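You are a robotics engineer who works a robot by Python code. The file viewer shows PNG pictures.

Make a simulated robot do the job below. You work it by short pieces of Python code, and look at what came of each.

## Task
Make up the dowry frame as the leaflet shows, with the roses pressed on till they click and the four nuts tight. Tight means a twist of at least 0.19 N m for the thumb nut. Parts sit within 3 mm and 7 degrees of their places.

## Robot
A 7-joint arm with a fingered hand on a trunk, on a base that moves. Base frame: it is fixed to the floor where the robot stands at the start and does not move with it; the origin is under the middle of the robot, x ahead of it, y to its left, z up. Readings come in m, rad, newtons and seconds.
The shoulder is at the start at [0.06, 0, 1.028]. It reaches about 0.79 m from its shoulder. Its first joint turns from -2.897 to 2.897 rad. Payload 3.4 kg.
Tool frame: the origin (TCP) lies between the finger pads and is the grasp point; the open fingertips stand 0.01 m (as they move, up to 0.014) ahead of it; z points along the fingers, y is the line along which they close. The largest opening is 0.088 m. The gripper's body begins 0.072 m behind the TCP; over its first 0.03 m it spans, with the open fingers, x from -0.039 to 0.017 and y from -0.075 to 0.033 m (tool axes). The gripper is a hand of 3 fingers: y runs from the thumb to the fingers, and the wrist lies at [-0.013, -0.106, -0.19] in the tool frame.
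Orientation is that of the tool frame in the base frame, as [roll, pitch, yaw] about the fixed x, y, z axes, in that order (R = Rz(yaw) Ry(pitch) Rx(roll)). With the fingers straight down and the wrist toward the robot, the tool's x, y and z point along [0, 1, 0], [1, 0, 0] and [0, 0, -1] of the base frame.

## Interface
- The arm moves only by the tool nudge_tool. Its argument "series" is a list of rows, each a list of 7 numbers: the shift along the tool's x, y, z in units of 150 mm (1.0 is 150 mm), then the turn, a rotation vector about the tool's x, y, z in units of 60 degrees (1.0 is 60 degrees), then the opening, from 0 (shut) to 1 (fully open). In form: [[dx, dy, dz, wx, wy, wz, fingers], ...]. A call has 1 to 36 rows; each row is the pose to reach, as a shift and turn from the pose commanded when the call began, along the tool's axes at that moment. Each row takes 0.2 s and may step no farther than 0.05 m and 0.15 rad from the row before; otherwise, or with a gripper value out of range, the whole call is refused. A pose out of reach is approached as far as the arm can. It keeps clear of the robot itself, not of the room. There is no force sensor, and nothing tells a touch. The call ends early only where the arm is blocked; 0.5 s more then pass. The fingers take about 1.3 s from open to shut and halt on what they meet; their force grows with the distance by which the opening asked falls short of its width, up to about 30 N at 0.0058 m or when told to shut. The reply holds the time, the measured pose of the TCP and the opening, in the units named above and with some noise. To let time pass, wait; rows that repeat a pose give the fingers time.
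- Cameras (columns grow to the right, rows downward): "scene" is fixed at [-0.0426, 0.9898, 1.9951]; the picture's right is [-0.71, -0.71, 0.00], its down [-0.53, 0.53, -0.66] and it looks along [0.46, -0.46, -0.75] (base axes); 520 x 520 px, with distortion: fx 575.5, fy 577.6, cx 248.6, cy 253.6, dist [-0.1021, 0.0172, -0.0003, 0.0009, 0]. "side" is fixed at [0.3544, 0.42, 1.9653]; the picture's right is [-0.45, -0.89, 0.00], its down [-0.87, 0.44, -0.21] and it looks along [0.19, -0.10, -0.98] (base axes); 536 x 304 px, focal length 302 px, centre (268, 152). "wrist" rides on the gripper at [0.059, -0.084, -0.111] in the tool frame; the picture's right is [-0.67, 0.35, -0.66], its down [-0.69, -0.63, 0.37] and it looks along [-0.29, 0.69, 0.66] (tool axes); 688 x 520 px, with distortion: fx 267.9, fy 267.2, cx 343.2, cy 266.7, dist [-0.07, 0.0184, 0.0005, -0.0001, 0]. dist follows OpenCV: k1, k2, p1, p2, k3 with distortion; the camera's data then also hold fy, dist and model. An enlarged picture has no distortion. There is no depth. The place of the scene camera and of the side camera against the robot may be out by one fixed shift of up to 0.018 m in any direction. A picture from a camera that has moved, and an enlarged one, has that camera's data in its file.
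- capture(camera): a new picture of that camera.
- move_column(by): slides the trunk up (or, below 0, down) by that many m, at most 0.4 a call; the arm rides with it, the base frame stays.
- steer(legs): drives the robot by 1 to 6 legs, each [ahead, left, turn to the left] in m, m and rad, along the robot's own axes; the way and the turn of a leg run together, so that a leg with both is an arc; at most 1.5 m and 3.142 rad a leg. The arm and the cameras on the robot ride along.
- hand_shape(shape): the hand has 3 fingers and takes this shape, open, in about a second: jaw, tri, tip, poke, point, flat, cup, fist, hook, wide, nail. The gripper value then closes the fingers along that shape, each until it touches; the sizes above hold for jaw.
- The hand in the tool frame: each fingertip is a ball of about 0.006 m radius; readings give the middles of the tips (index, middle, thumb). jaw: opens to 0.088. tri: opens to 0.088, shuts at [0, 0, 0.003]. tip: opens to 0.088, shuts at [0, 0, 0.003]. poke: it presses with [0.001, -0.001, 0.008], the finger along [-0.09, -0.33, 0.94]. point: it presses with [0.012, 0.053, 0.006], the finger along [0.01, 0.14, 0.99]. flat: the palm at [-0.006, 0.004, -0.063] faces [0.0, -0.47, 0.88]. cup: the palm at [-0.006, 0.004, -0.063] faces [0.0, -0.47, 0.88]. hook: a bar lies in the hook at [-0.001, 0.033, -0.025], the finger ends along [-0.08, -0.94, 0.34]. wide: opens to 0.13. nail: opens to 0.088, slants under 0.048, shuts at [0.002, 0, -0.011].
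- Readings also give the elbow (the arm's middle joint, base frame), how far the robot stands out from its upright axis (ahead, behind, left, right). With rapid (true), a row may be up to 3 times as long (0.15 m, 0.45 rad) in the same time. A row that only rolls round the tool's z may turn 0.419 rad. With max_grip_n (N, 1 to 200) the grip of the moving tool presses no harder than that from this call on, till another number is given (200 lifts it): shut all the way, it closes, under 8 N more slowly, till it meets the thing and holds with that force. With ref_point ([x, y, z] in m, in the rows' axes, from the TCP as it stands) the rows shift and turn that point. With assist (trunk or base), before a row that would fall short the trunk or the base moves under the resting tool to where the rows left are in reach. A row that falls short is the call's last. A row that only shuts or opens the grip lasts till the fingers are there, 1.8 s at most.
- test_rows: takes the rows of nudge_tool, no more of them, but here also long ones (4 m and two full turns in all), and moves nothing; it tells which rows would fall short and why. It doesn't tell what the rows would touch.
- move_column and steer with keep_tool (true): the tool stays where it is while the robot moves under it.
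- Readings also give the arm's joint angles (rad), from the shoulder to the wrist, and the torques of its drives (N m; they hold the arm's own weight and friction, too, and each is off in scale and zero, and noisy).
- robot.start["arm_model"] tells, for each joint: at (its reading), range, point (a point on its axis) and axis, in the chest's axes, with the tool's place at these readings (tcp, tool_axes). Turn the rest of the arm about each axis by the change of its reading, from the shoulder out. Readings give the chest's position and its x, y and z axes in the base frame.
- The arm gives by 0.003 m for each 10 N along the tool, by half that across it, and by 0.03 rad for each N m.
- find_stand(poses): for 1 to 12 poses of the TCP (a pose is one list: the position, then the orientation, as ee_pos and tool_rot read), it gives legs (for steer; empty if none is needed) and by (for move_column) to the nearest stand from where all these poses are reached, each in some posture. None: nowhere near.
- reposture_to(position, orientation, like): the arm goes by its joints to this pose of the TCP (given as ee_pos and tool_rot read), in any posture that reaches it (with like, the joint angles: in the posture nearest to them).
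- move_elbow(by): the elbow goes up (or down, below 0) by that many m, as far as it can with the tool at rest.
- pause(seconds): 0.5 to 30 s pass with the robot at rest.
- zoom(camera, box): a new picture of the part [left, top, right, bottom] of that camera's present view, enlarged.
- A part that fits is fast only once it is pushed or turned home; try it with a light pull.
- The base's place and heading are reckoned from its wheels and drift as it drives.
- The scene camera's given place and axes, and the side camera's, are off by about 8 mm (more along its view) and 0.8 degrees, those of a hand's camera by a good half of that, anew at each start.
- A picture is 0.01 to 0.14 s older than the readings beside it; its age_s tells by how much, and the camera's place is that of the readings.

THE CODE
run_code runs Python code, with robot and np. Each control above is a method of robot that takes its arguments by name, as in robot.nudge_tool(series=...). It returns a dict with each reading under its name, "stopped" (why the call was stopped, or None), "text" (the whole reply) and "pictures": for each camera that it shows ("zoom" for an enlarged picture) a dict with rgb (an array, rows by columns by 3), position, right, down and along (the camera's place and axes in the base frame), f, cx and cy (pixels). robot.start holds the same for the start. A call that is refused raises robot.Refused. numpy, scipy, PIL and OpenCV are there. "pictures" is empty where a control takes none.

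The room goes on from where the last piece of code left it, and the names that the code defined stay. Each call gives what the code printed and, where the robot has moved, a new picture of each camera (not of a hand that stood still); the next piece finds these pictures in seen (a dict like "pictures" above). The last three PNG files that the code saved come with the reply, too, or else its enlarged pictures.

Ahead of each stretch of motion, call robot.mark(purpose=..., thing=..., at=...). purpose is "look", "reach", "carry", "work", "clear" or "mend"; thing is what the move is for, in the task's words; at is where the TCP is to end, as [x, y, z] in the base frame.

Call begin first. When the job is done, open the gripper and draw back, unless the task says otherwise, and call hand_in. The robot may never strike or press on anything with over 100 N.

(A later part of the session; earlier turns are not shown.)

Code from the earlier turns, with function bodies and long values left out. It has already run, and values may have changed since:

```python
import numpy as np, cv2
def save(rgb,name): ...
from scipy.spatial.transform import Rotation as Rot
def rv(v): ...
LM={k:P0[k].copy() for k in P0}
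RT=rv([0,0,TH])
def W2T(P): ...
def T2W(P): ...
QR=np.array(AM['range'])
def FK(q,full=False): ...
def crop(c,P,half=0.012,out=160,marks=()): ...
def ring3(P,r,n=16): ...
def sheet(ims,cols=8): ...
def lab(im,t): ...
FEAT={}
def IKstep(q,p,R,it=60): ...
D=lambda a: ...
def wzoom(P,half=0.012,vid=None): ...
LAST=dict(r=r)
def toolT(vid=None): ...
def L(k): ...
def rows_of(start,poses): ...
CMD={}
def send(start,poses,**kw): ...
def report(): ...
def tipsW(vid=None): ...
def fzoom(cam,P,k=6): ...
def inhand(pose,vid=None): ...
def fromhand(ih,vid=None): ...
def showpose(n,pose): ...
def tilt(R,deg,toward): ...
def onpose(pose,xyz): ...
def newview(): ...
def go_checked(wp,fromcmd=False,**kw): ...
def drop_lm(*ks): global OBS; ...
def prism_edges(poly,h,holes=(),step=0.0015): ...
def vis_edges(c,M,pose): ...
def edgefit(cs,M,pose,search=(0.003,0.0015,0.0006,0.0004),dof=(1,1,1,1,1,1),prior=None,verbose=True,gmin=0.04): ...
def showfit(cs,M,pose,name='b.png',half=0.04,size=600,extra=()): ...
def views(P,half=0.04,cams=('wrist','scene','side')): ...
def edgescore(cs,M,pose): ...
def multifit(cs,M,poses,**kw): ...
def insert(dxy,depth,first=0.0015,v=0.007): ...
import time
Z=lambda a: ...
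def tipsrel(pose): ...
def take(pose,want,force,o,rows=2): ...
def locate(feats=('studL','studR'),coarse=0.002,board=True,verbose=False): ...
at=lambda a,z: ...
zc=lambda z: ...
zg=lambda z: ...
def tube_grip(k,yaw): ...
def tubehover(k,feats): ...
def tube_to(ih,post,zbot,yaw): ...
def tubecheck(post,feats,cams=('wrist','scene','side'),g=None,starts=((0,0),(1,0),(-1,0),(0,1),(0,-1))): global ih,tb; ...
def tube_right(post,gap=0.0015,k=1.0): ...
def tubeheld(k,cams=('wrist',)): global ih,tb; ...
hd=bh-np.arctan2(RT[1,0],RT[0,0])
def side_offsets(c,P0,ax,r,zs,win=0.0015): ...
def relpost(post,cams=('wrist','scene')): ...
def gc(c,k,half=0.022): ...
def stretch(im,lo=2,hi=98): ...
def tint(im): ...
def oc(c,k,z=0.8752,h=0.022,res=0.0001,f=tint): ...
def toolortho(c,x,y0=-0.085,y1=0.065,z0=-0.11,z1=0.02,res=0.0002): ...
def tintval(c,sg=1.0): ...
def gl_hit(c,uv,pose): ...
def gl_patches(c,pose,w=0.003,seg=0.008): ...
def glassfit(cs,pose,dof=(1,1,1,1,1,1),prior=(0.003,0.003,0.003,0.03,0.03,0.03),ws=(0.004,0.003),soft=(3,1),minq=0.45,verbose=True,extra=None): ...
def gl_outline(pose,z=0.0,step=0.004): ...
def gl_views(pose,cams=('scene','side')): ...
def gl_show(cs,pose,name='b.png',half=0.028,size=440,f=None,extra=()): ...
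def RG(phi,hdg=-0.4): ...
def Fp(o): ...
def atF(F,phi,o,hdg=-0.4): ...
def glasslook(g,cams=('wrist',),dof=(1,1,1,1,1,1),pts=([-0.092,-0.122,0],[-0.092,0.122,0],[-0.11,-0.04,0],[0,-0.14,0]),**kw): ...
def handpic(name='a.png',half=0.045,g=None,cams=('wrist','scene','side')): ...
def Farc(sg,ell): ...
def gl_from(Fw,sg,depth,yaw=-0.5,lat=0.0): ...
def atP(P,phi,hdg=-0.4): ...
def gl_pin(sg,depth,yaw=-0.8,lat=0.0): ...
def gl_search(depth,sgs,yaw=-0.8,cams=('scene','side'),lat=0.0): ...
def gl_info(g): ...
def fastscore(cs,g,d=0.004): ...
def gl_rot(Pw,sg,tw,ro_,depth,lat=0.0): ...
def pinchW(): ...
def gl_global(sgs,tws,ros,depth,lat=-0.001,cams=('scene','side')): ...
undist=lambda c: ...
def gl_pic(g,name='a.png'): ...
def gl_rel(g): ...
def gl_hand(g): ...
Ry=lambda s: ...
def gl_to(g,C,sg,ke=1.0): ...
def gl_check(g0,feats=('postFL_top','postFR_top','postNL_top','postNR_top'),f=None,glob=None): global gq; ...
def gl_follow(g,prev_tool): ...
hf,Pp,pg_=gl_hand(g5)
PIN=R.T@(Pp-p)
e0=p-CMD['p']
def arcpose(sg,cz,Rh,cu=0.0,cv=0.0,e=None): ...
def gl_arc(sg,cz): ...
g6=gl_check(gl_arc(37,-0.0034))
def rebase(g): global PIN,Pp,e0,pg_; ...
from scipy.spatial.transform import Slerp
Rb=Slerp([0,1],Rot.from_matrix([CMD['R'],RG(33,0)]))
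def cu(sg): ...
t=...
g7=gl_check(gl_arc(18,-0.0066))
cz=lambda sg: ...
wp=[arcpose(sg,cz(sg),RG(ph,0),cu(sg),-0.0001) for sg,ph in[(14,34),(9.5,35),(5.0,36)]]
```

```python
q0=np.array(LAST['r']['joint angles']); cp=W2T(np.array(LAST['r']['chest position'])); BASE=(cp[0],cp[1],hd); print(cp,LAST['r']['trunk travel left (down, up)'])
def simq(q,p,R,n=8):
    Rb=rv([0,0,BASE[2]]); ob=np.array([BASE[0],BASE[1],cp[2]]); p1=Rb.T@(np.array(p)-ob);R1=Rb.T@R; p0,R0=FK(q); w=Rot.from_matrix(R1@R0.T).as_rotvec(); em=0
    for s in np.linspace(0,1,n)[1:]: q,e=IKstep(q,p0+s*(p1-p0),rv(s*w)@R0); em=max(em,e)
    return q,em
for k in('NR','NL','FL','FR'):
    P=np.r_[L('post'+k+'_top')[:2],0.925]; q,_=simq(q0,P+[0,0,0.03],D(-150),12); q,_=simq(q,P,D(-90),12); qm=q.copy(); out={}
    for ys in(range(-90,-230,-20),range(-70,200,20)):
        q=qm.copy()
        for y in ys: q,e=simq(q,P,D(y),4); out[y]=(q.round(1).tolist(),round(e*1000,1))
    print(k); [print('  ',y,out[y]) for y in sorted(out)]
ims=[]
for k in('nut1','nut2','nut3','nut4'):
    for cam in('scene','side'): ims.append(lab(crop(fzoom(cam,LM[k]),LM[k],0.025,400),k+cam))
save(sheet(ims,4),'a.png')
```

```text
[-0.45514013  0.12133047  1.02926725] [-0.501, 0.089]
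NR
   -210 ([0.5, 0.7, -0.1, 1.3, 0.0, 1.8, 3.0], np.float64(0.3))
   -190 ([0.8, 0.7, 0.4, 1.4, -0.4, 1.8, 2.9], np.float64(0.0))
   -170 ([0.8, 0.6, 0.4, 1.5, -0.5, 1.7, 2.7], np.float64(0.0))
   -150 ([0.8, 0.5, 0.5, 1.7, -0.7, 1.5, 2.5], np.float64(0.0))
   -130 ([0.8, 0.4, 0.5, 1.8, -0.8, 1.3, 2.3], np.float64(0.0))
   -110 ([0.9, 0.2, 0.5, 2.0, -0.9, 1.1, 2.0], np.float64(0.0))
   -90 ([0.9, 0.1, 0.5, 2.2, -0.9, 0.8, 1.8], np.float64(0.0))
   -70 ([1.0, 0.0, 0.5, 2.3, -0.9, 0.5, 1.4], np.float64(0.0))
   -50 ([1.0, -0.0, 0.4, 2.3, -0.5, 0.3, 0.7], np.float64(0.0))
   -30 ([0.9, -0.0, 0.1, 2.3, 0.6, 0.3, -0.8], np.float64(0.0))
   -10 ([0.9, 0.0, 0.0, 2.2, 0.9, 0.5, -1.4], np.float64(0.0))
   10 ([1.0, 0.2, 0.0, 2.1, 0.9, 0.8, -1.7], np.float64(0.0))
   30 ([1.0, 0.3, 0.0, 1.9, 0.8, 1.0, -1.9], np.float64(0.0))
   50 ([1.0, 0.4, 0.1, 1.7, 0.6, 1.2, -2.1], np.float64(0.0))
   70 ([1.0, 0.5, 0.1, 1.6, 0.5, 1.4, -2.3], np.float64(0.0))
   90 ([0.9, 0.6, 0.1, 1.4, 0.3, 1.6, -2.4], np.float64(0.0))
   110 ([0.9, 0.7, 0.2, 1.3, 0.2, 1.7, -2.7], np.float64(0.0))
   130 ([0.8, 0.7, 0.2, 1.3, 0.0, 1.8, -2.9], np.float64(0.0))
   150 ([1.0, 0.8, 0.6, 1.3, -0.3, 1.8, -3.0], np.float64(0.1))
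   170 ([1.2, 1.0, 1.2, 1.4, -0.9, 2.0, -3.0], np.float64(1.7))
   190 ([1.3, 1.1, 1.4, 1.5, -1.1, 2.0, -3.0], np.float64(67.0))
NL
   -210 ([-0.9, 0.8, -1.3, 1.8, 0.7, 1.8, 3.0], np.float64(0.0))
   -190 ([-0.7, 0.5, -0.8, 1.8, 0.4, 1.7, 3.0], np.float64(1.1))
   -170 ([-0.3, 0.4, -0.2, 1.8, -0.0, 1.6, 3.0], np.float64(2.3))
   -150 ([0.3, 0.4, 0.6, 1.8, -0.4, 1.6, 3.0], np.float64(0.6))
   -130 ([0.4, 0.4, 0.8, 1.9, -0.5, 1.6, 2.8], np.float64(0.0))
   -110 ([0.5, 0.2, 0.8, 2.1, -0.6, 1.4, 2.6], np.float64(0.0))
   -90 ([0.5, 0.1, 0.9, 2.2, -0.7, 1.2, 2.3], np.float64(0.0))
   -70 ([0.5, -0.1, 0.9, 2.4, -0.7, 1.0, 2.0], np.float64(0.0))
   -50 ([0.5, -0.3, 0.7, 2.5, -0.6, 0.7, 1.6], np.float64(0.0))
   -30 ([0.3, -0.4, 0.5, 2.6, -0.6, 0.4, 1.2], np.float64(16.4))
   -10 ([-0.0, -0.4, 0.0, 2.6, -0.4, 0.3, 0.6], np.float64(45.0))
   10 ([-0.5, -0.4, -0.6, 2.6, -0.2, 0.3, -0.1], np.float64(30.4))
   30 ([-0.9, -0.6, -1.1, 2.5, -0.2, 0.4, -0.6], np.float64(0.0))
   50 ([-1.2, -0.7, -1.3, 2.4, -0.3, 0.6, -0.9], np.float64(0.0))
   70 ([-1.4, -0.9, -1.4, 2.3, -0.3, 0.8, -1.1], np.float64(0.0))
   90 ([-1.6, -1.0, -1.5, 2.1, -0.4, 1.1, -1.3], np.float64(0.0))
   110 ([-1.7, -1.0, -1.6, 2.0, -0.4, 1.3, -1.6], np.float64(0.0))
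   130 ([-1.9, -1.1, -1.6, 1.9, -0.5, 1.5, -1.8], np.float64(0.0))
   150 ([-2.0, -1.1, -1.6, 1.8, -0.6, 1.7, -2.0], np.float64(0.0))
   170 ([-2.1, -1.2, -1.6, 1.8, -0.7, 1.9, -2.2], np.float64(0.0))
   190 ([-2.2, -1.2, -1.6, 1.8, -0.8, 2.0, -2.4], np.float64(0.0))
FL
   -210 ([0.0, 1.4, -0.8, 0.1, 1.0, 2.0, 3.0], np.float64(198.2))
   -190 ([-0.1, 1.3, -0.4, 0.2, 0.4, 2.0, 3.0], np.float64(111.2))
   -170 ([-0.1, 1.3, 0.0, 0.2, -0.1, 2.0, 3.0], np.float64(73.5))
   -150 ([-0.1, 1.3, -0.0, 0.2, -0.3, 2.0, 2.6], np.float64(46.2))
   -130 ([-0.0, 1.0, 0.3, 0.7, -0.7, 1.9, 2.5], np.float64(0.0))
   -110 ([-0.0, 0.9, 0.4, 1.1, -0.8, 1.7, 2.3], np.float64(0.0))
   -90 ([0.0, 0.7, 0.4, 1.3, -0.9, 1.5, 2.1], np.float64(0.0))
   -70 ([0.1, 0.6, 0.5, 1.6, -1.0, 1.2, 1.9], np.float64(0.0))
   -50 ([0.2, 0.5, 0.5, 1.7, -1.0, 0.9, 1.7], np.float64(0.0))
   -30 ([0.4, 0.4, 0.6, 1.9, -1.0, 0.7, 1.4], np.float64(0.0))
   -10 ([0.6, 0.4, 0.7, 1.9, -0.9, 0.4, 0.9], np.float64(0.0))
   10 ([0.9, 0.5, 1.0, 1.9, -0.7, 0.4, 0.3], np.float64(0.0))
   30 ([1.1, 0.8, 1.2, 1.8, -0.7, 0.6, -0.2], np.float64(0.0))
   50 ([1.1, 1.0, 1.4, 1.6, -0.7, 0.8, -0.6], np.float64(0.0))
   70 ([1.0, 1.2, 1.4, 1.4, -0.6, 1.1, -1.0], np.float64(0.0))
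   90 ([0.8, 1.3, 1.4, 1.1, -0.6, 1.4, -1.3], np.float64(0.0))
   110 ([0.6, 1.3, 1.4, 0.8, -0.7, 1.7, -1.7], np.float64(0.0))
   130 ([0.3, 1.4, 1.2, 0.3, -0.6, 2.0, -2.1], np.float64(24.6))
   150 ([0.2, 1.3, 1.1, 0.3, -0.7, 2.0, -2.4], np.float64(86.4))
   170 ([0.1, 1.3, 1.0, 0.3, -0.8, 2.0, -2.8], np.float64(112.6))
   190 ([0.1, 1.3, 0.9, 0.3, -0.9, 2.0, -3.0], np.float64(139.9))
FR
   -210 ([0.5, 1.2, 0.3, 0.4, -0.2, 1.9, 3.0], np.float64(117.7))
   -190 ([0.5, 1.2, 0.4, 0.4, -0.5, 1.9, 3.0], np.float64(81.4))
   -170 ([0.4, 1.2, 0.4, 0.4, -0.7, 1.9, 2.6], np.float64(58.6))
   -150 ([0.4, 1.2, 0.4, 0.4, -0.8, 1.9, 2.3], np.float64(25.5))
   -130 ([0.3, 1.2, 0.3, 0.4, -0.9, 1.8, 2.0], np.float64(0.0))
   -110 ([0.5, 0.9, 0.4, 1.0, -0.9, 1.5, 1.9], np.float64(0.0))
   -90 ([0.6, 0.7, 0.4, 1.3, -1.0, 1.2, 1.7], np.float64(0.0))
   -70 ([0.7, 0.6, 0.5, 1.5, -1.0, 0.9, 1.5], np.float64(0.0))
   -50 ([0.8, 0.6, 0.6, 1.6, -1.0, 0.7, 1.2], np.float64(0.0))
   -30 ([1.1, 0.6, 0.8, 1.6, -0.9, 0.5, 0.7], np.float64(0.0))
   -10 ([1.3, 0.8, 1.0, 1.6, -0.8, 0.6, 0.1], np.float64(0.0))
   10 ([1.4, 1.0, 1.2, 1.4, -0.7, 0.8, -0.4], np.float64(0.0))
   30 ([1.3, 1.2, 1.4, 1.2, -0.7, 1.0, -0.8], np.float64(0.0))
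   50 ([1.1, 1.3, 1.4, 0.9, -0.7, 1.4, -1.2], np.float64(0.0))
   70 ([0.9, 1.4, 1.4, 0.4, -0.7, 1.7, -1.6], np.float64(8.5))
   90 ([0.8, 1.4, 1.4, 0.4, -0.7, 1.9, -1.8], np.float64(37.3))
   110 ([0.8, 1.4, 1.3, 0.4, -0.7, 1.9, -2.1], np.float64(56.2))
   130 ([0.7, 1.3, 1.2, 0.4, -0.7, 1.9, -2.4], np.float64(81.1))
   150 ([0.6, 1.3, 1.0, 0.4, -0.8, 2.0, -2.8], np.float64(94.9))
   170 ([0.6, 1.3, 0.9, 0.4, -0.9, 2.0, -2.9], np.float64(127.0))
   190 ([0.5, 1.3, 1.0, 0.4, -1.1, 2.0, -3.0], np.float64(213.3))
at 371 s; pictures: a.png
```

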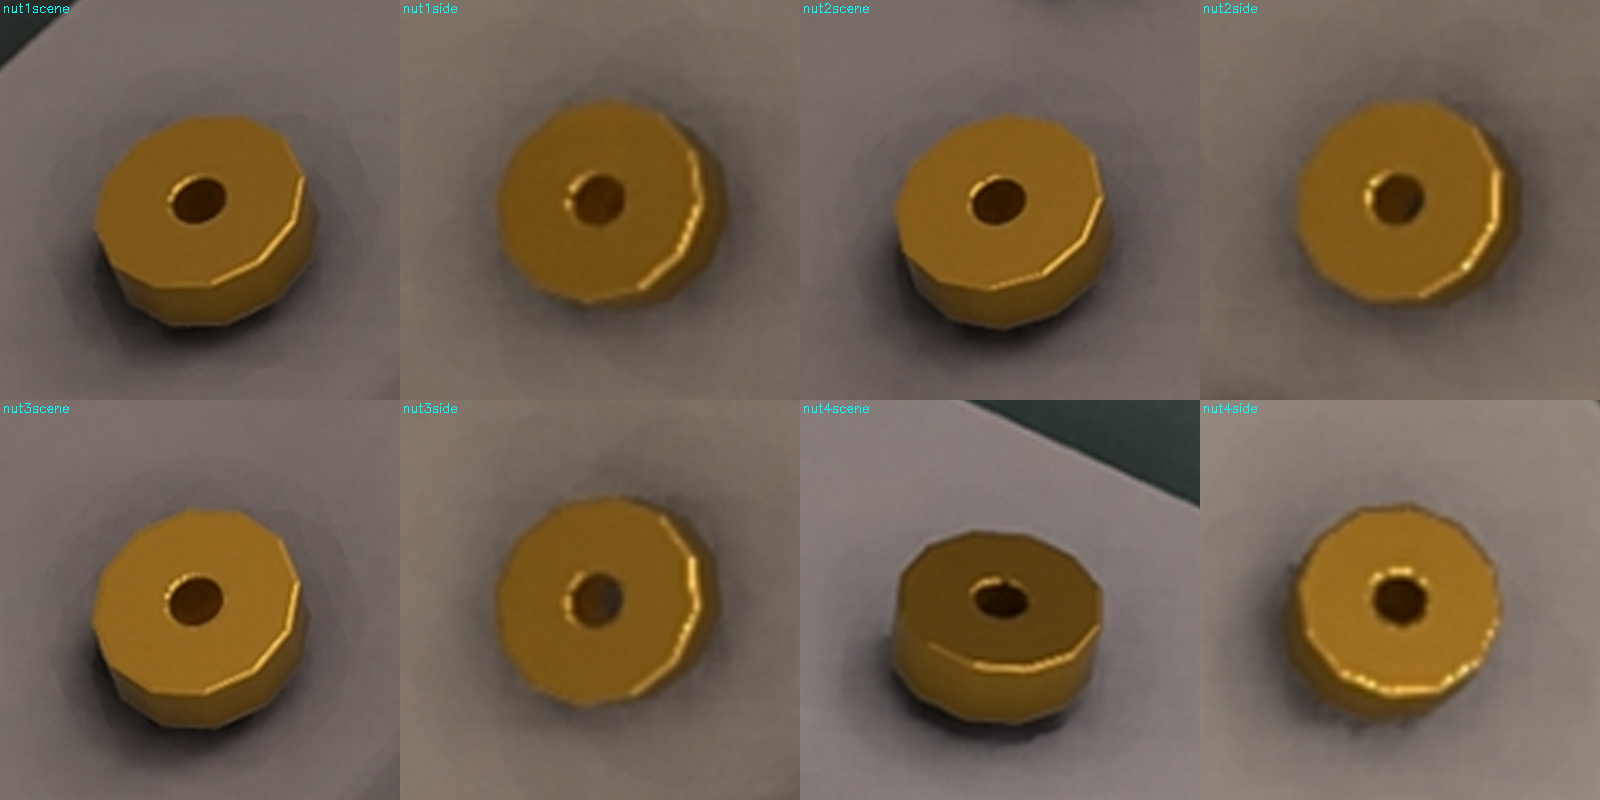

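```python
def IKnom(q,p,R,it=40,k=0.3):
    "like the robot: keeps the elbow near upright"
    q=q.copy()
    for i in range(it):
        pp,RR,J=FK(q,True); e=np.r_[p-pp,0.3*Rot.from_matrix(R@RR.T).as_rotvec()]
        Jm=np.array([np.r_[np.cross(a,pp-o),0.3*a] for o,a in J]).T; Ji=Jm.T@np.linalg.inv(Jm@Jm.T+1e-5*np.eye(6))
        z=np.zeros(7); z[2]=-k*q[2]*(i<6); dq=Ji@e+(np.eye(7)-Ji@Jm)@z; q=np.clip(q+dq*min(1,0.2/np.abs(dq).max()),QR[:,0],QR[:,1])
        if i>=6 and np.linalg.norm(e)<1e-5: break
    return q,np.linalg.norm(e)
def simn(q,p,R,zc,n=8):
    Rb=rv([0,0,BASE[2]]); ob=np.array([BASE[0],BASE[1],zc]); p1=Rb.T@(np.array(p)-ob);R1=Rb.T@R; p0,R0=FK(q); w=Rot.from_matrix(R1@R0.T).as_rotvec(); em=0
    for s in np.linspace(0,1,n)[1:]: q,e=IKnom(q,p0+s*(p1-p0),rv(s*w)@R0); em=max(em,e)
    return q,em
for dz in(0,-0.08,-0.14):
    for k in('NR','NL','FL','FR'):
        P=np.r_[L('post'+k+'_top')[:2],0.925]; zc=cp[2]+dz; q,_=simn(q0,P+[0,0,0.03],D(-130),zc,12); q,_=simn(q,P,D(-90),zc,8); qm=q.copy(); out={}
        for ys in(range(-90,-230,-10),range(-80,200,10)):
            q=qm.copy()
            for y in ys:
                q,e=simn(q,P,D(y),zc,3)
                if e>0.0005 or q[3]<0.55 or abs(q[6])>2.93 or abs(q[5])>1.95: break
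                out[y]=q
        ys=sorted(out); Q=np.array([out[y] for y in ys]); print(dz,k,ys[0],ys[-1],'min q6',Q[:,5].min().round(2),'max step per 10 deg',np.abs(np.diff(Q,axis=0)).max(0).round(2))
```

```text
0 NR -200 120 min q6 0.22 max step per 10 deg [0.08 0.06 0.03 0.09 0.57 0.14 0.75]
0 NL -150 -40 min q6 0.69 max step per 10 deg [0.04 0.07 0.01 0.07 0.08 0.12 0.16]
0 FL -130 120 min q6 0.3 max step per 10 deg [0.11 0.11 0.06 0.2  0.39 0.15 0.55]
0 FR -120 60 min q6 0.4 max step per 10 deg [0.08 0.15 0.05 0.27 0.29 0.19 0.45]
-0.08 NR -190 110 min q6 0.5 max step per 10 deg [0.08 0.07 0.02 0.09 0.29 0.13 0.44]
-0.08 NL -160 160 min q6 0.58 max step per 10 deg [0.14 0.07 0.06 0.07 0.26 0.13 0.42]
-0.08 FL -110 110 min q6 0.54 max step per 10 deg [0.05 0.14 0.01 0.24 0.25 0.17 0.39]
-0.08 FR -110 50 min q6 0.62 max step per 10 deg [0.05 0.15 0.01 0.26 0.22 0.19 0.35]
-0.14 NR -160 80 min q6 0.7 max step per 10 deg [0.07 0.07 0.02 0.09 0.22 0.12 0.36]
-0.14 NL -140 140 min q6 0.79 max step per 10 deg [0.12 0.07 0.05 0.07 0.21 0.12 0.36]
Traceback (most recent call last):
  File "code229", line 23, in <module>
    ys=sorted(out); Q=np.array([out[y] for y in ys]); print(dz,k,ys[0],ys[-1],'min q6',Q[:,5].min().round(2),'max step per 10 deg',np.abs(np.diff(Q,axis=0)).max(0).round(2))
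                                                                 ~~^^^
IndexError: list index out of range
at 371 s; pictures: none, as the robot has not moved
```

```python
p0=CMD['p'].copy(); R0=CMD['R']; F0=p0+R0@Fp(0.22)+[0,0,-0.0005]
robot.mark(purpose='clear',thing='glass',at=list(T2W([-0.12,-0.02,0.97])))
send((p0,R0,0.0),[(p0+[0,0,-0.0012],R0,0.0),(p0+[0,0,-0.0005],R0,0.22)])
go_checked([atF(F0+[-0.011,0,0],42,0.22,0),atF(F0+[-0.025,0,0.001],50,0.24,0),atF(F0+[-0.029,-0.005,0.03],57,0.28,0)],fromcmd=True,v=0.014,w=0.07,smooth=0.15,quiet=True)
gs=gl_check(gl_arc(0,-0.0127),feats=('postNR_top','postNL_top'))
```

```text
t 374.2 tool [-0.1158 -0.0077  0.941 ] yaw -179.71 z [ 0.547 -0.005 -0.837] | err mm [-1.58 -0.4   0.69] mrad [-6.8 -2.4  0.7] gap 0.0235 q [ 0.92 -0.12  0.5   2.23  0.02  1.08  2.7 ] tips [[0.0049, 0.0183, 0.0033], [-0.0095, 0.0177, 0.0042], [-0.0003, -0.0189, 0.0034]]
patches 421 good 280 cost -790.3
glass [-7.000e-04 -4.000e-04  9.097e-01] axis -0.04 normal [-0. -0.  1.]
tips in glass (depth, lateral, above top) [[-18.6, -12.5, 18.6], [-17.7, 1.9, 18.1], [12.6, -7.1, 38.8]]
slope -0.0 far corners (underside) [[0.1094, 0.1396, 0.906], [0.1092, -0.1404, 0.906]]
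holes (underside) - post tops mm {'NL': [-0.6, -0.2, -12.9], 'NR': [-0.8, -0.3, -13.0], 'FL': [-0.7, -0.5, -13.0], 'FR': [-0.7, -0.5, -13.0]}
slope -0.01 twist 0.0 roll -0.04
at 374 s; pictures: scene, wrist, side, a.png, b.png
```

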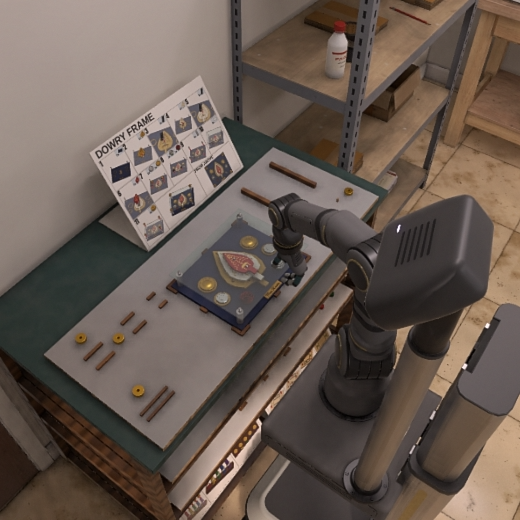

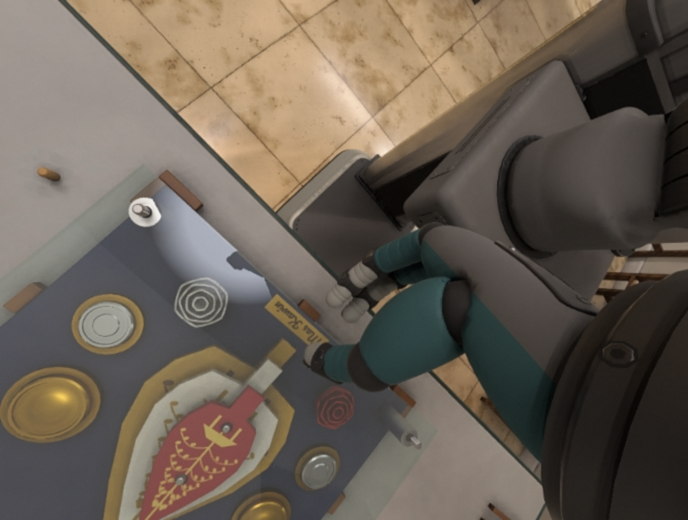

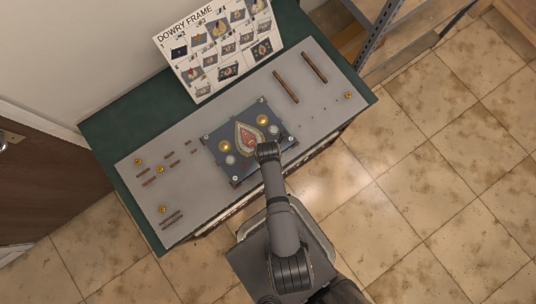

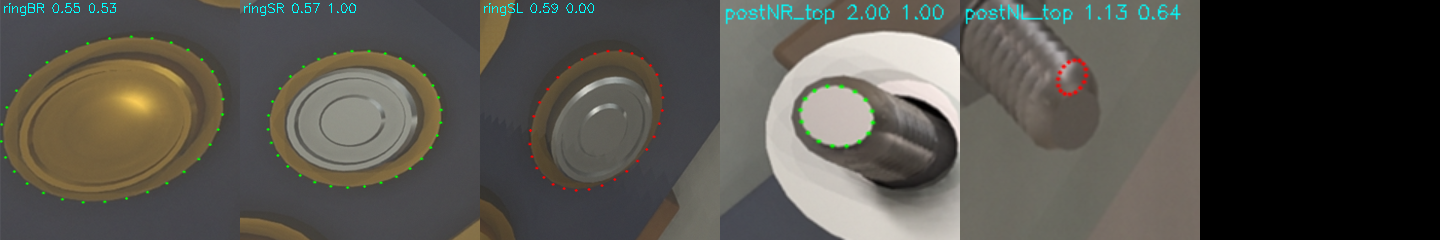

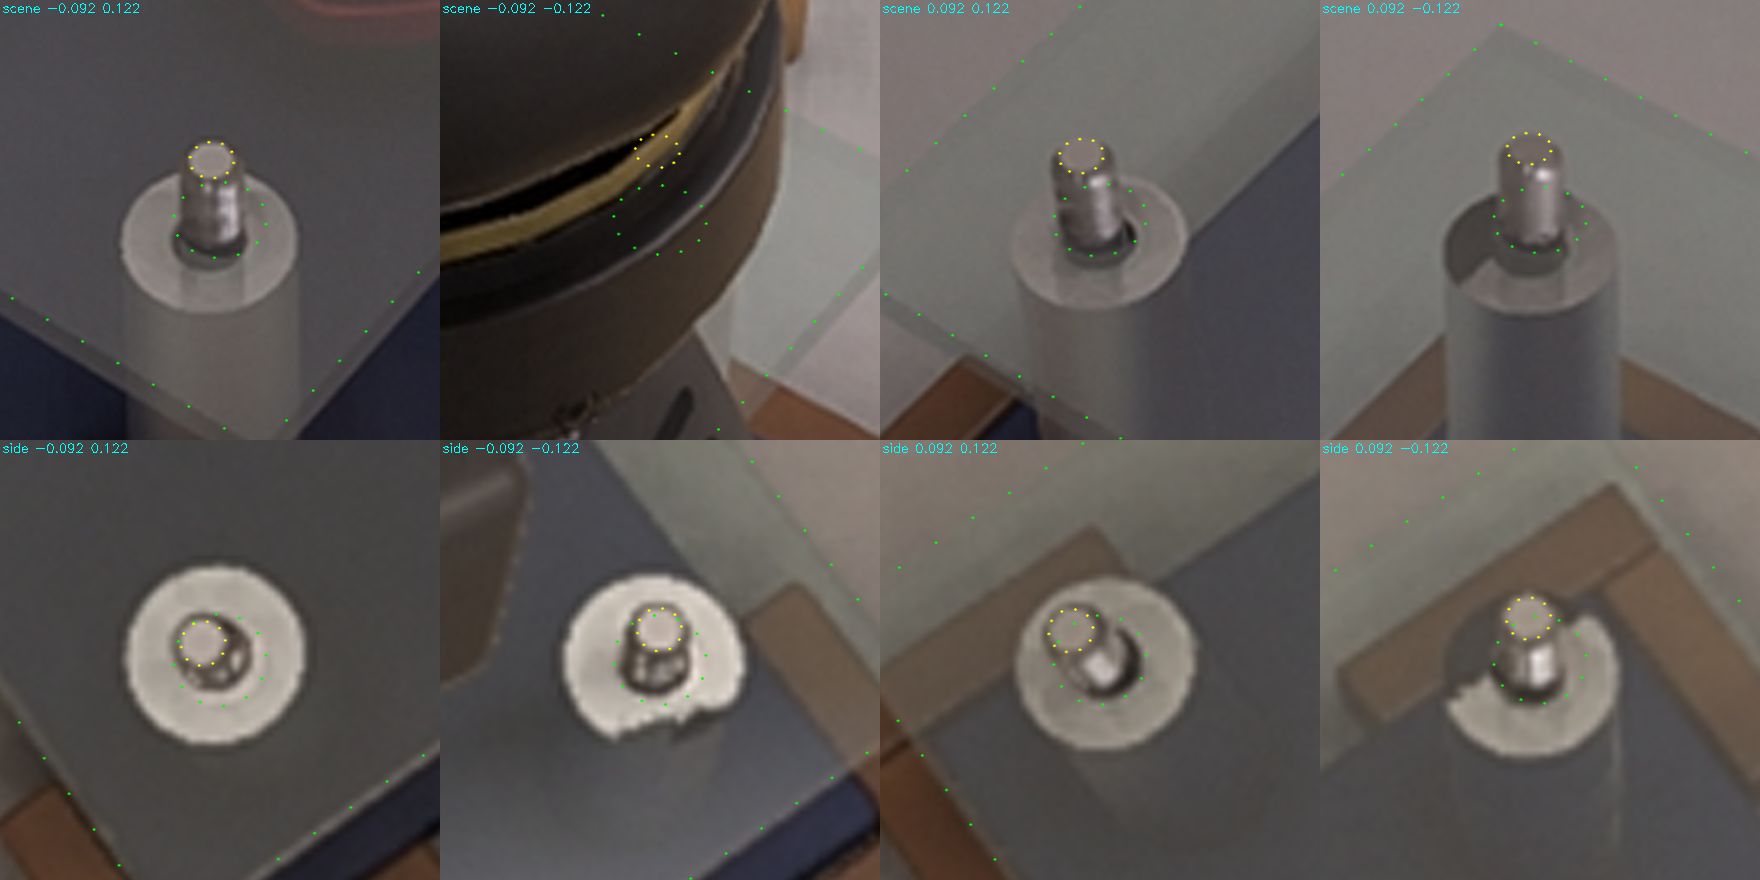

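```python
def nut_model(Rn,h): return prism_edges([[Rn*np.cos(a),Rn*np.sin(a)] for a in np.arange(12)*np.pi/6],h,holes=[(0,0,0.0033)],step=0.0012)
for k in('nut3','nut4'):
    cs=views(LM[k],0.02,('scene','side')); best=[]
    for Rn in(0.0125,0.013,0.0135,0.014):
        for h in(0.008,0.009,0.01,0.011,0.012):
            M=nut_model(Rn,h)
            for a in range(0,30,5): best.append((edgescore(cs,M,(LM[k],RT@Z(a))).sum(),Rn,h,a))
    best.sort(reverse=True); print(k,np.round(best[:5],4).tolist())
_,Rn,h,a=best[0]; MN=nut_model(Rn,h); f=edgefit(cs,MN,(LM['nut4'].copy(),RT@Z(a)),search=(0.0008,0.0004),dof=(1,1,1,0,0,1)); showpose('nut4',f); showfit(cs,MN,f,'a.png',0.022,700)
```

```text
nut3 [[1.99, 0.013, 0.009, 20.0], [1.99, 0.013, 0.008, 20.0], [1.98, 0.013, 0.008, 15.0], [1.97, 0.013, 0.009, 15.0], [1.94, 0.013, 0.008, 5.0]]
nut4 [[1.92, 0.0125, 0.009, 15.0], [1.9, 0.0125, 0.008, 15.0], [1.89, 0.0125, 0.01, 15.0], [1.89, 0.0125, 0.009, 20.0], [1.88, 0.0125, 0.012, 15.0]]
edgefit n [118, 118] within 0.15mm 0.34
nut4 [-0.0757 -0.415   0.8697] axis 14.22 normal [0. 0. 1.]
at 374 s; pictures: a.png
```

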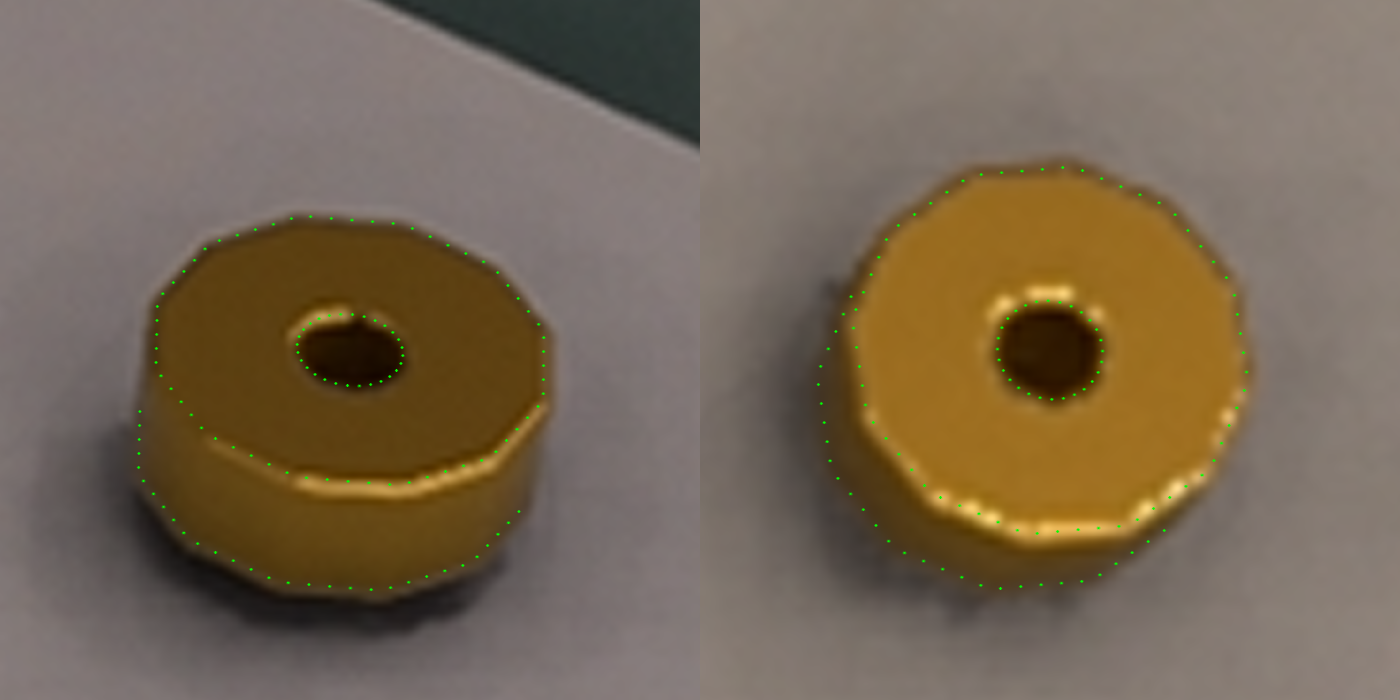

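```python
HN=0.009; HB=0.013; MN=nut_model(0.0129,HN); NU={'nut4':(f[0]-[0,0,0.0003],f[1])}
NW=np.array([-0.0018,-0.0003,-0.0010])
def nut_grip(k,yaw): R=D(yaw); return W2T(NU[k][0])-R@NW,R
pg,Rg=nut_grip('nut4',-61)
robot.mark(purpose='reach',thing='thumb nut',at=list(T2W(pg)))
go_checked([(np.array([-0.108,-0.06,0.968]),tilt(D(-165),22,0),0.34),(np.array([-0.085,-0.26,0.97]),D(-100),0.45),(pg+[0,0,0.092],Rg,0.47)],fromcmd=True,v=0.04,w=0.135,quiet=True)
r=robot.move_column(by=-0.08); LAST.update(r=r,used=False); CMD['p']=CMD['p']+[0,0,-0.08]; print(r['stopped'],r['chest position']); newview()
def nutfit(g,cams=('wrist','scene','side'),dof=(1,1,1,1,1,1),prior=(0.001,0.001,0.0005,0.04,0.04,0.2),starts=((0,0),),step=0.0008,yaws=(0,),extra=(),name='b.png',search=(0.001,0.0005,0.0003)):
    cs=[c for c in views(g[0]-[0,0,0.005],0.022,cams) if c is not None]
    f=multifit(cs,MN,[(g[0]+RT@[a*step,b*step,0],g[1]@Z(y)) for a,b in starts for y in yaws],search=search,dof=dof,prior=list(prior)); showpose('nut',f)
    if name: save(sheet([crop(c,f[0]-[0,0,0.006],0.028,600,[(f[0]+vis_edges(c,MN,f)[0]@f[1].T,(0,255,0))]+list(extra)) for c in cs],len(cs)),name)
    return f
locate(('nut4',)); NU['nut4']=nutfit(NU['nut4'],cams=('wrist',),dof=(1,1,0,0,0,1)); tipsrel(NU['nut4'])
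```

```text
None [0.1585, 0.4116, 0.9486]
t 380.8 tool [-0.0779 -0.4143  0.8833] yaw -61.13 z [-0.001 -0.001 -1.   ] | err mm [-3.88  0.08  2.97] mrad [-0.9  1.5 -2.3] gap 0.0393 q [ 1.41  0.88  0.72  1.03 -0.76  0.78  0.37] tips [[0.0062, 0.0255, 0.0031], [-0.0097, 0.0262, 0.0043], [-0.0001, -0.027, 0.0032]]
scores [0.99] of [np.float64(0.99)]
nut [-0.0759 -0.4146  0.8694] axis 14.62 normal [0. 0. 1.]
tips rel (u,v,z) mm [[15.8, -19.1, 10.8], [2.2, -27.4, 9.6], [-15.1, 23.8, 10.7]] radii [24.8 27.5 28.2] | centre in tool [ 1.62  1.14 13.88]
at 381 s; pictures: scene, wrist, side, a.png, b.png
```

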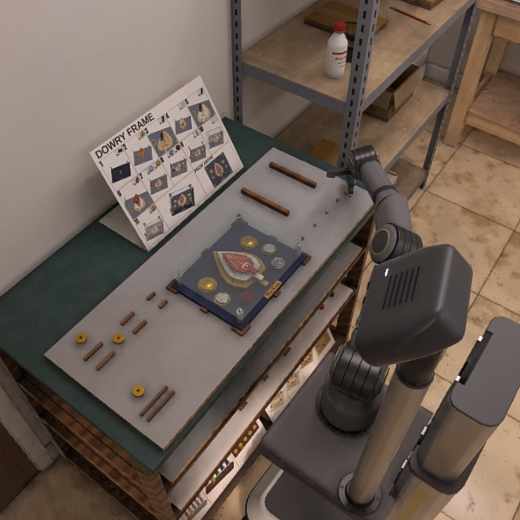

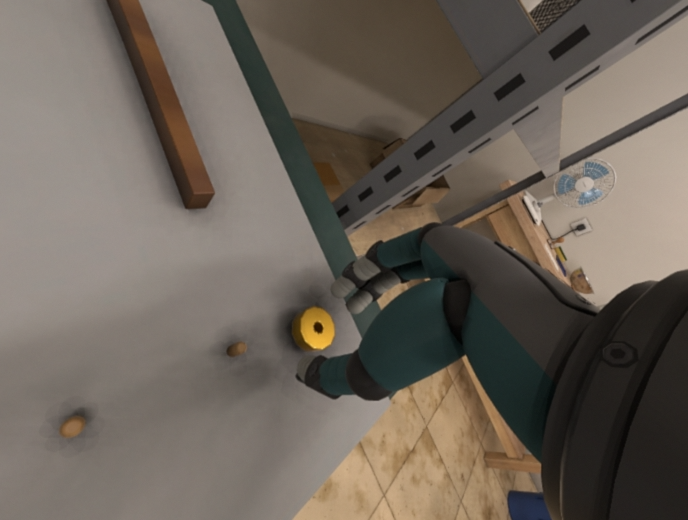

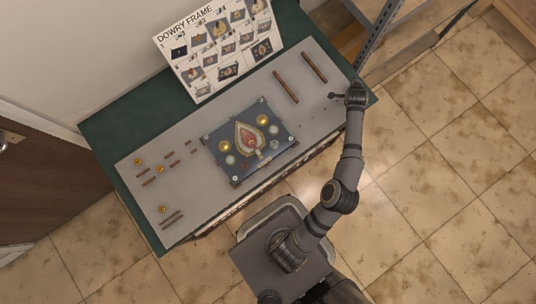

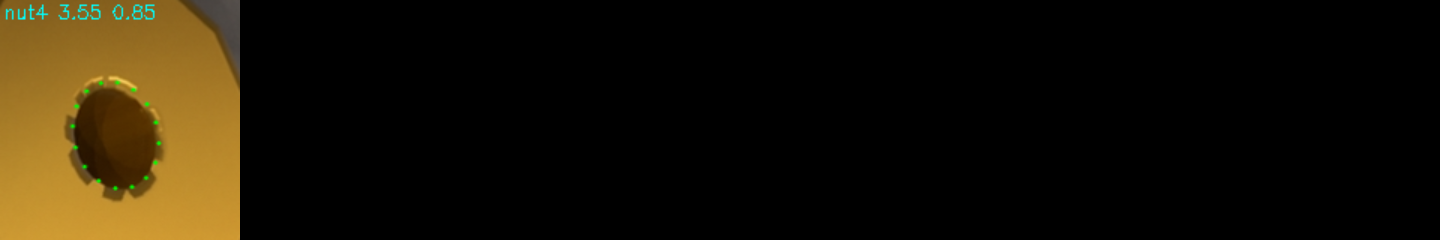

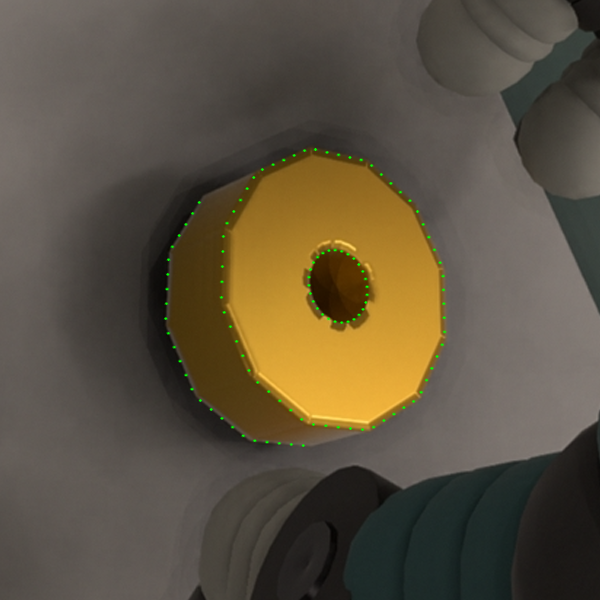

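```python
tw=tipsW(); P=NU['nut4'][0]+[0,0,0.008]
cs=views(P,0.04,('scene',)); pk=[wzoom(T2W([*L(k)[:2],0.863]),0.012) for k in('t3','t4')]
save(sheet([np.clip(255*(crop(cs[0],P,0.04,600,[(np.vstack([ring3(t,0.006,16) for t in tw]),(255,255,0))])/255.)**0.7,0,255).astype(np.uint8)]+[crop(c,T2W([*L(k)[:2],0.863]),0.012,600,[(ring3(T2W([*L(k)[:2],0.8565]),0.003,24),(0,255,0)),(ring3(T2W([*L(k)[:2],0.867]),0.003,24),(255,0,0))]) for c,k in zip(pk,('t3','t4'))],3),'a.png')
f=nutfit(NU['nut4'],cams=('wrist',),dof=(1,1,1,0,0,1),prior=(0.004,0.004,0.004,0.04,0.04,0.2),name=None); tipsrel(f)
```

```text
scores [0.98] of [np.float64(0.98)]
nut [-0.0759 -0.4146  0.8693] axis 14.56 normal [0. 0. 1.]
tips rel (u,v,z) mm [[15.8, -19.0, 10.9], [2.2, -27.3, 9.7], [-15.1, 23.9, 10.8]] radii [24.7 27.4 28.3] | centre in tool [ 1.58  1.2  14.  ]
at 381 s; pictures: a.png
```

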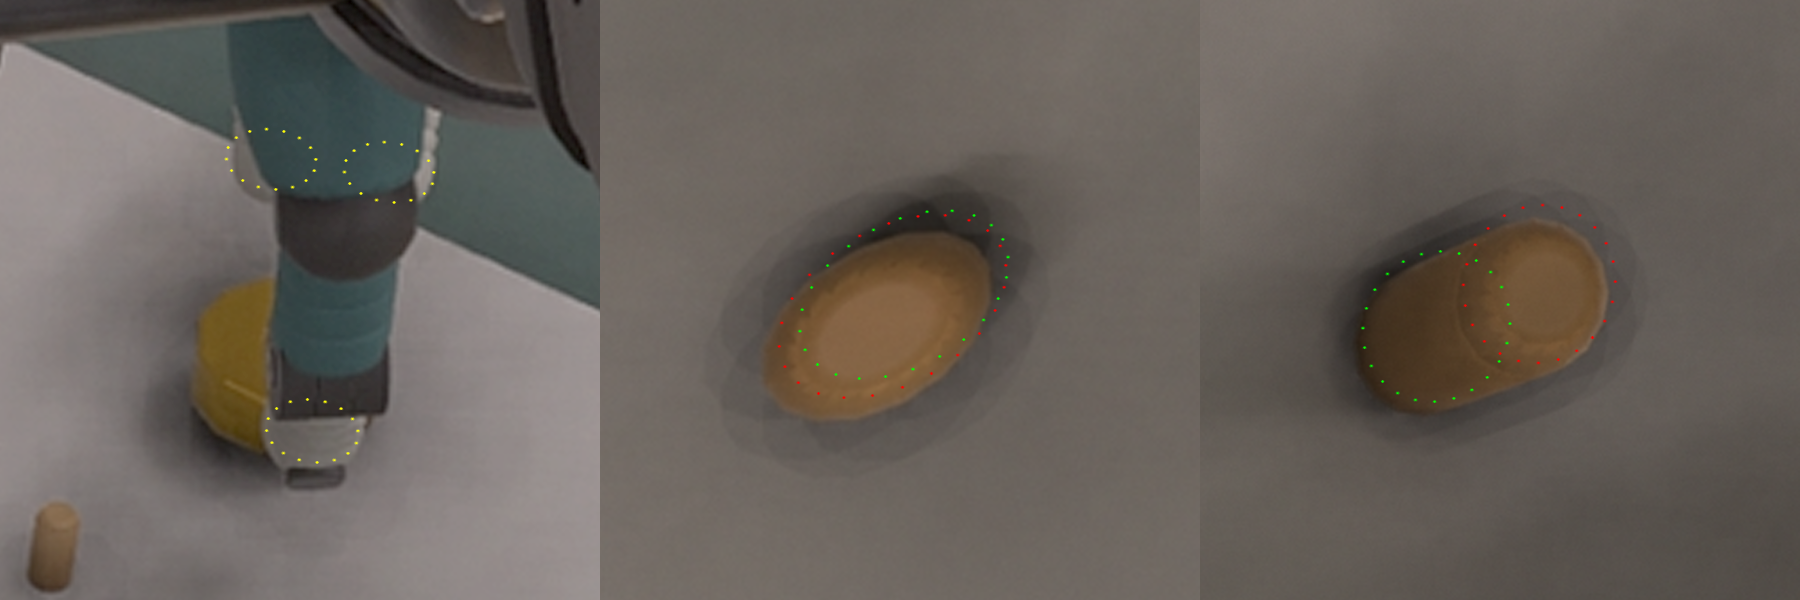

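```python
drop_lm('nut4'); take(NU['nut4'],NW+[0,0,0.0003],5,0.44,rows=3); report()
S5=((0,0),(1,0),(-1,0),(0,1),(0,-1))
nt=nutfit(NU['nut4'],cams=('wrist',),prior=(0.002,0.002,0.001,0.04,0.04,0.2),starts=S5,step=0.001,yaws=(0,-8,8)); tipsrel(nt); ih=inhand(nt)
```

```text
move [  3.7   0.4 -14.6]
t 383.1 tool [-0.0734 -0.4143  0.8687] yaw -61.16 z [-0.003  0.    -1.   ] | err mm [-3.03 -0.26  2.9 ] mrad [ 0.2  2.6 -2.9] gap 0.0167 q [ 1.4   0.89  0.7   1.05 -0.77  0.75  0.39] tips [[0.0047, 0.0154, 0.0034], [-0.0096, 0.0144, 0.0039], [-0.0004, -0.0182, 0.0032]]
scores [0.72] of [np.float64(0.72), np.float64(0.71), np.float64(0.71), np.float64(0.72), np.float64(0.72), np.float64(0.72), np.float64(0.56), np.float64(0.58), np.float64(0.56), np.float64(0.72), np.float64(0.72), np.float64(0.67), np.float64(0.59), np.float64(0.64), np.float64(0.71)]
nut [-0.0751 -0.4133  0.8702] axis 12.4 normal [-0.011 -0.028  1.   ]
tips rel (u,v,z) mm [[13.2, -12.2, -5.0], [0.2, -18.2, -5.4], [-7.4, 14.8, -4.7]] radii [18.  18.2 16.5] | centre in tool [-1.01 -1.7  -1.53]
at 383 s; pictures: scene, wrist, side, b.png
```

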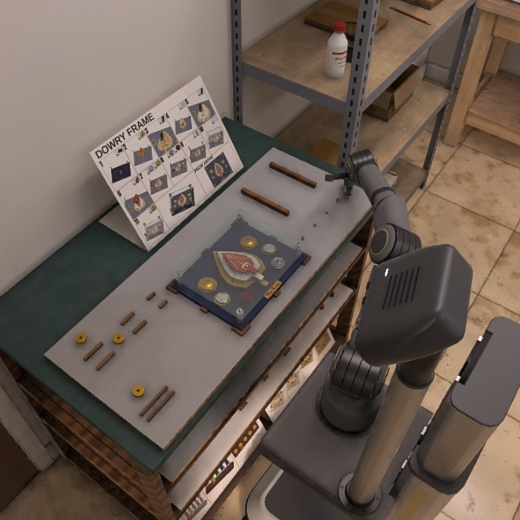

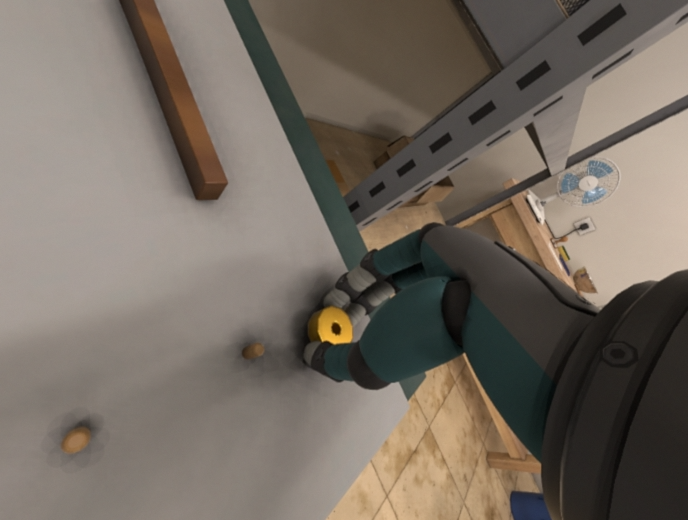

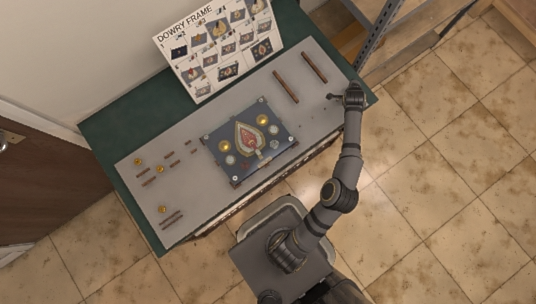

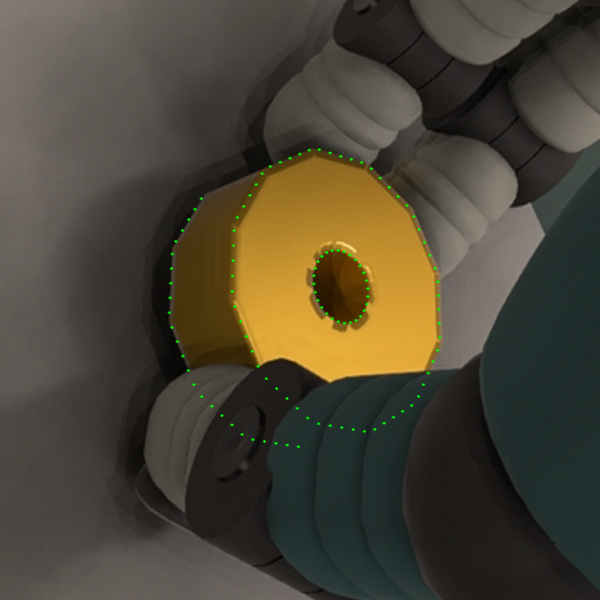

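```python
NB=np.array([0,0,-HB])
def nut_to(ih,post,zbot,yaw):
    R=D(yaw); R=rv(0.7*np.cross(R@ih[1][:,2],[0,0,1]))@R
    return np.r_[L(post)[:2],zbot]-R@(ih[0]+ih[1]@NB),R
ALLP=('postFL_top','postFR_top','postNL_top','postNR_top')
def nutcheck(post,feats=None,cams=('wrist','scene'),g=None,starts=S5,yaws=(0,),prior=(0.001,0.001,0.0006,0.04,0.04,0.2)):
    global nt,ih
    locate([k for k in ALLP if k!=post and k in FEAT]+['pinN_top','pinF_top'] if feats is None else feats)
    nt=nutfit(g or fromhand(ih),cams=cams,starts=starts,yaws=yaws,prior=prior,extra=[(ring3(LM[post],0.002,16),(255,255,0)),(ring3(LM[post]-[0,0,0.009],0.003,16),(255,255,0))]); tipsrel(nt)
    d=onpose(nt,NB)-L(post); print('boss - post top',(d*1000).round(2),'boss above glass',round((onpose(nt,NB)[2]-0.9097)*1000,2)); ih=inhand(nt); return d
pt,Rt=nut_to(ih,'postNR_top',0.9225,95)
robot.mark(purpose='carry',thing='thumb nut',at=list(T2W(pt-[0,0,0.006])))
go_checked([(CMD['p']+[0,0.003,0.035],CMD['R'],None),(np.array([-0.08,-0.31,0.945]),D(-20),None),(np.array([-0.088,-0.19,0.953]),D(50),None),(pt+[0,-0.004,0.012],Rt,None),(pt,Rt,None)],fromcmd=True,v=0.04,w=0.14,quiet=True)
d=nutcheck('postNR_top')
```

```text
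t 388.1 tool [-0.0974 -0.1216  0.9368] yaw 94.89 z [ 0.014  0.009 -1.   ] | err mm [-4.35 -1.35  2.86] mrad [-5.2  2.4 -2. ] gap 0.0171 q [ 1.57  1.11  1.58  1.26 -0.48  1.89 -1.78] tips [[0.0051, 0.0141, 0.0033], [-0.0096, 0.0128, 0.0043], [-0.0004, -0.0182, 0.0032]]
scores [0.67 0.32] of [np.float64(0.97), np.float64(0.96), np.float64(0.95), np.float64(0.96), np.float64(0.99)]
nut [-0.0963 -0.1241  0.9391] axis 166.83 normal [0.01  0.009 1.   ]
tips rel (u,v,z) mm [[-7.4, 16.1, -5.5], [7.4, 16.0, -6.3], [0.9, -15.7, -5.6]] radii [17.7 17.6 15.7] | centre in tool [-0.95 -2.48 -2.25]
boss - post top [-4.41 -2.2   7.18] boss above glass 16.38
at 388 s; pictures: scene, wrist, side, a.png, b.png
```

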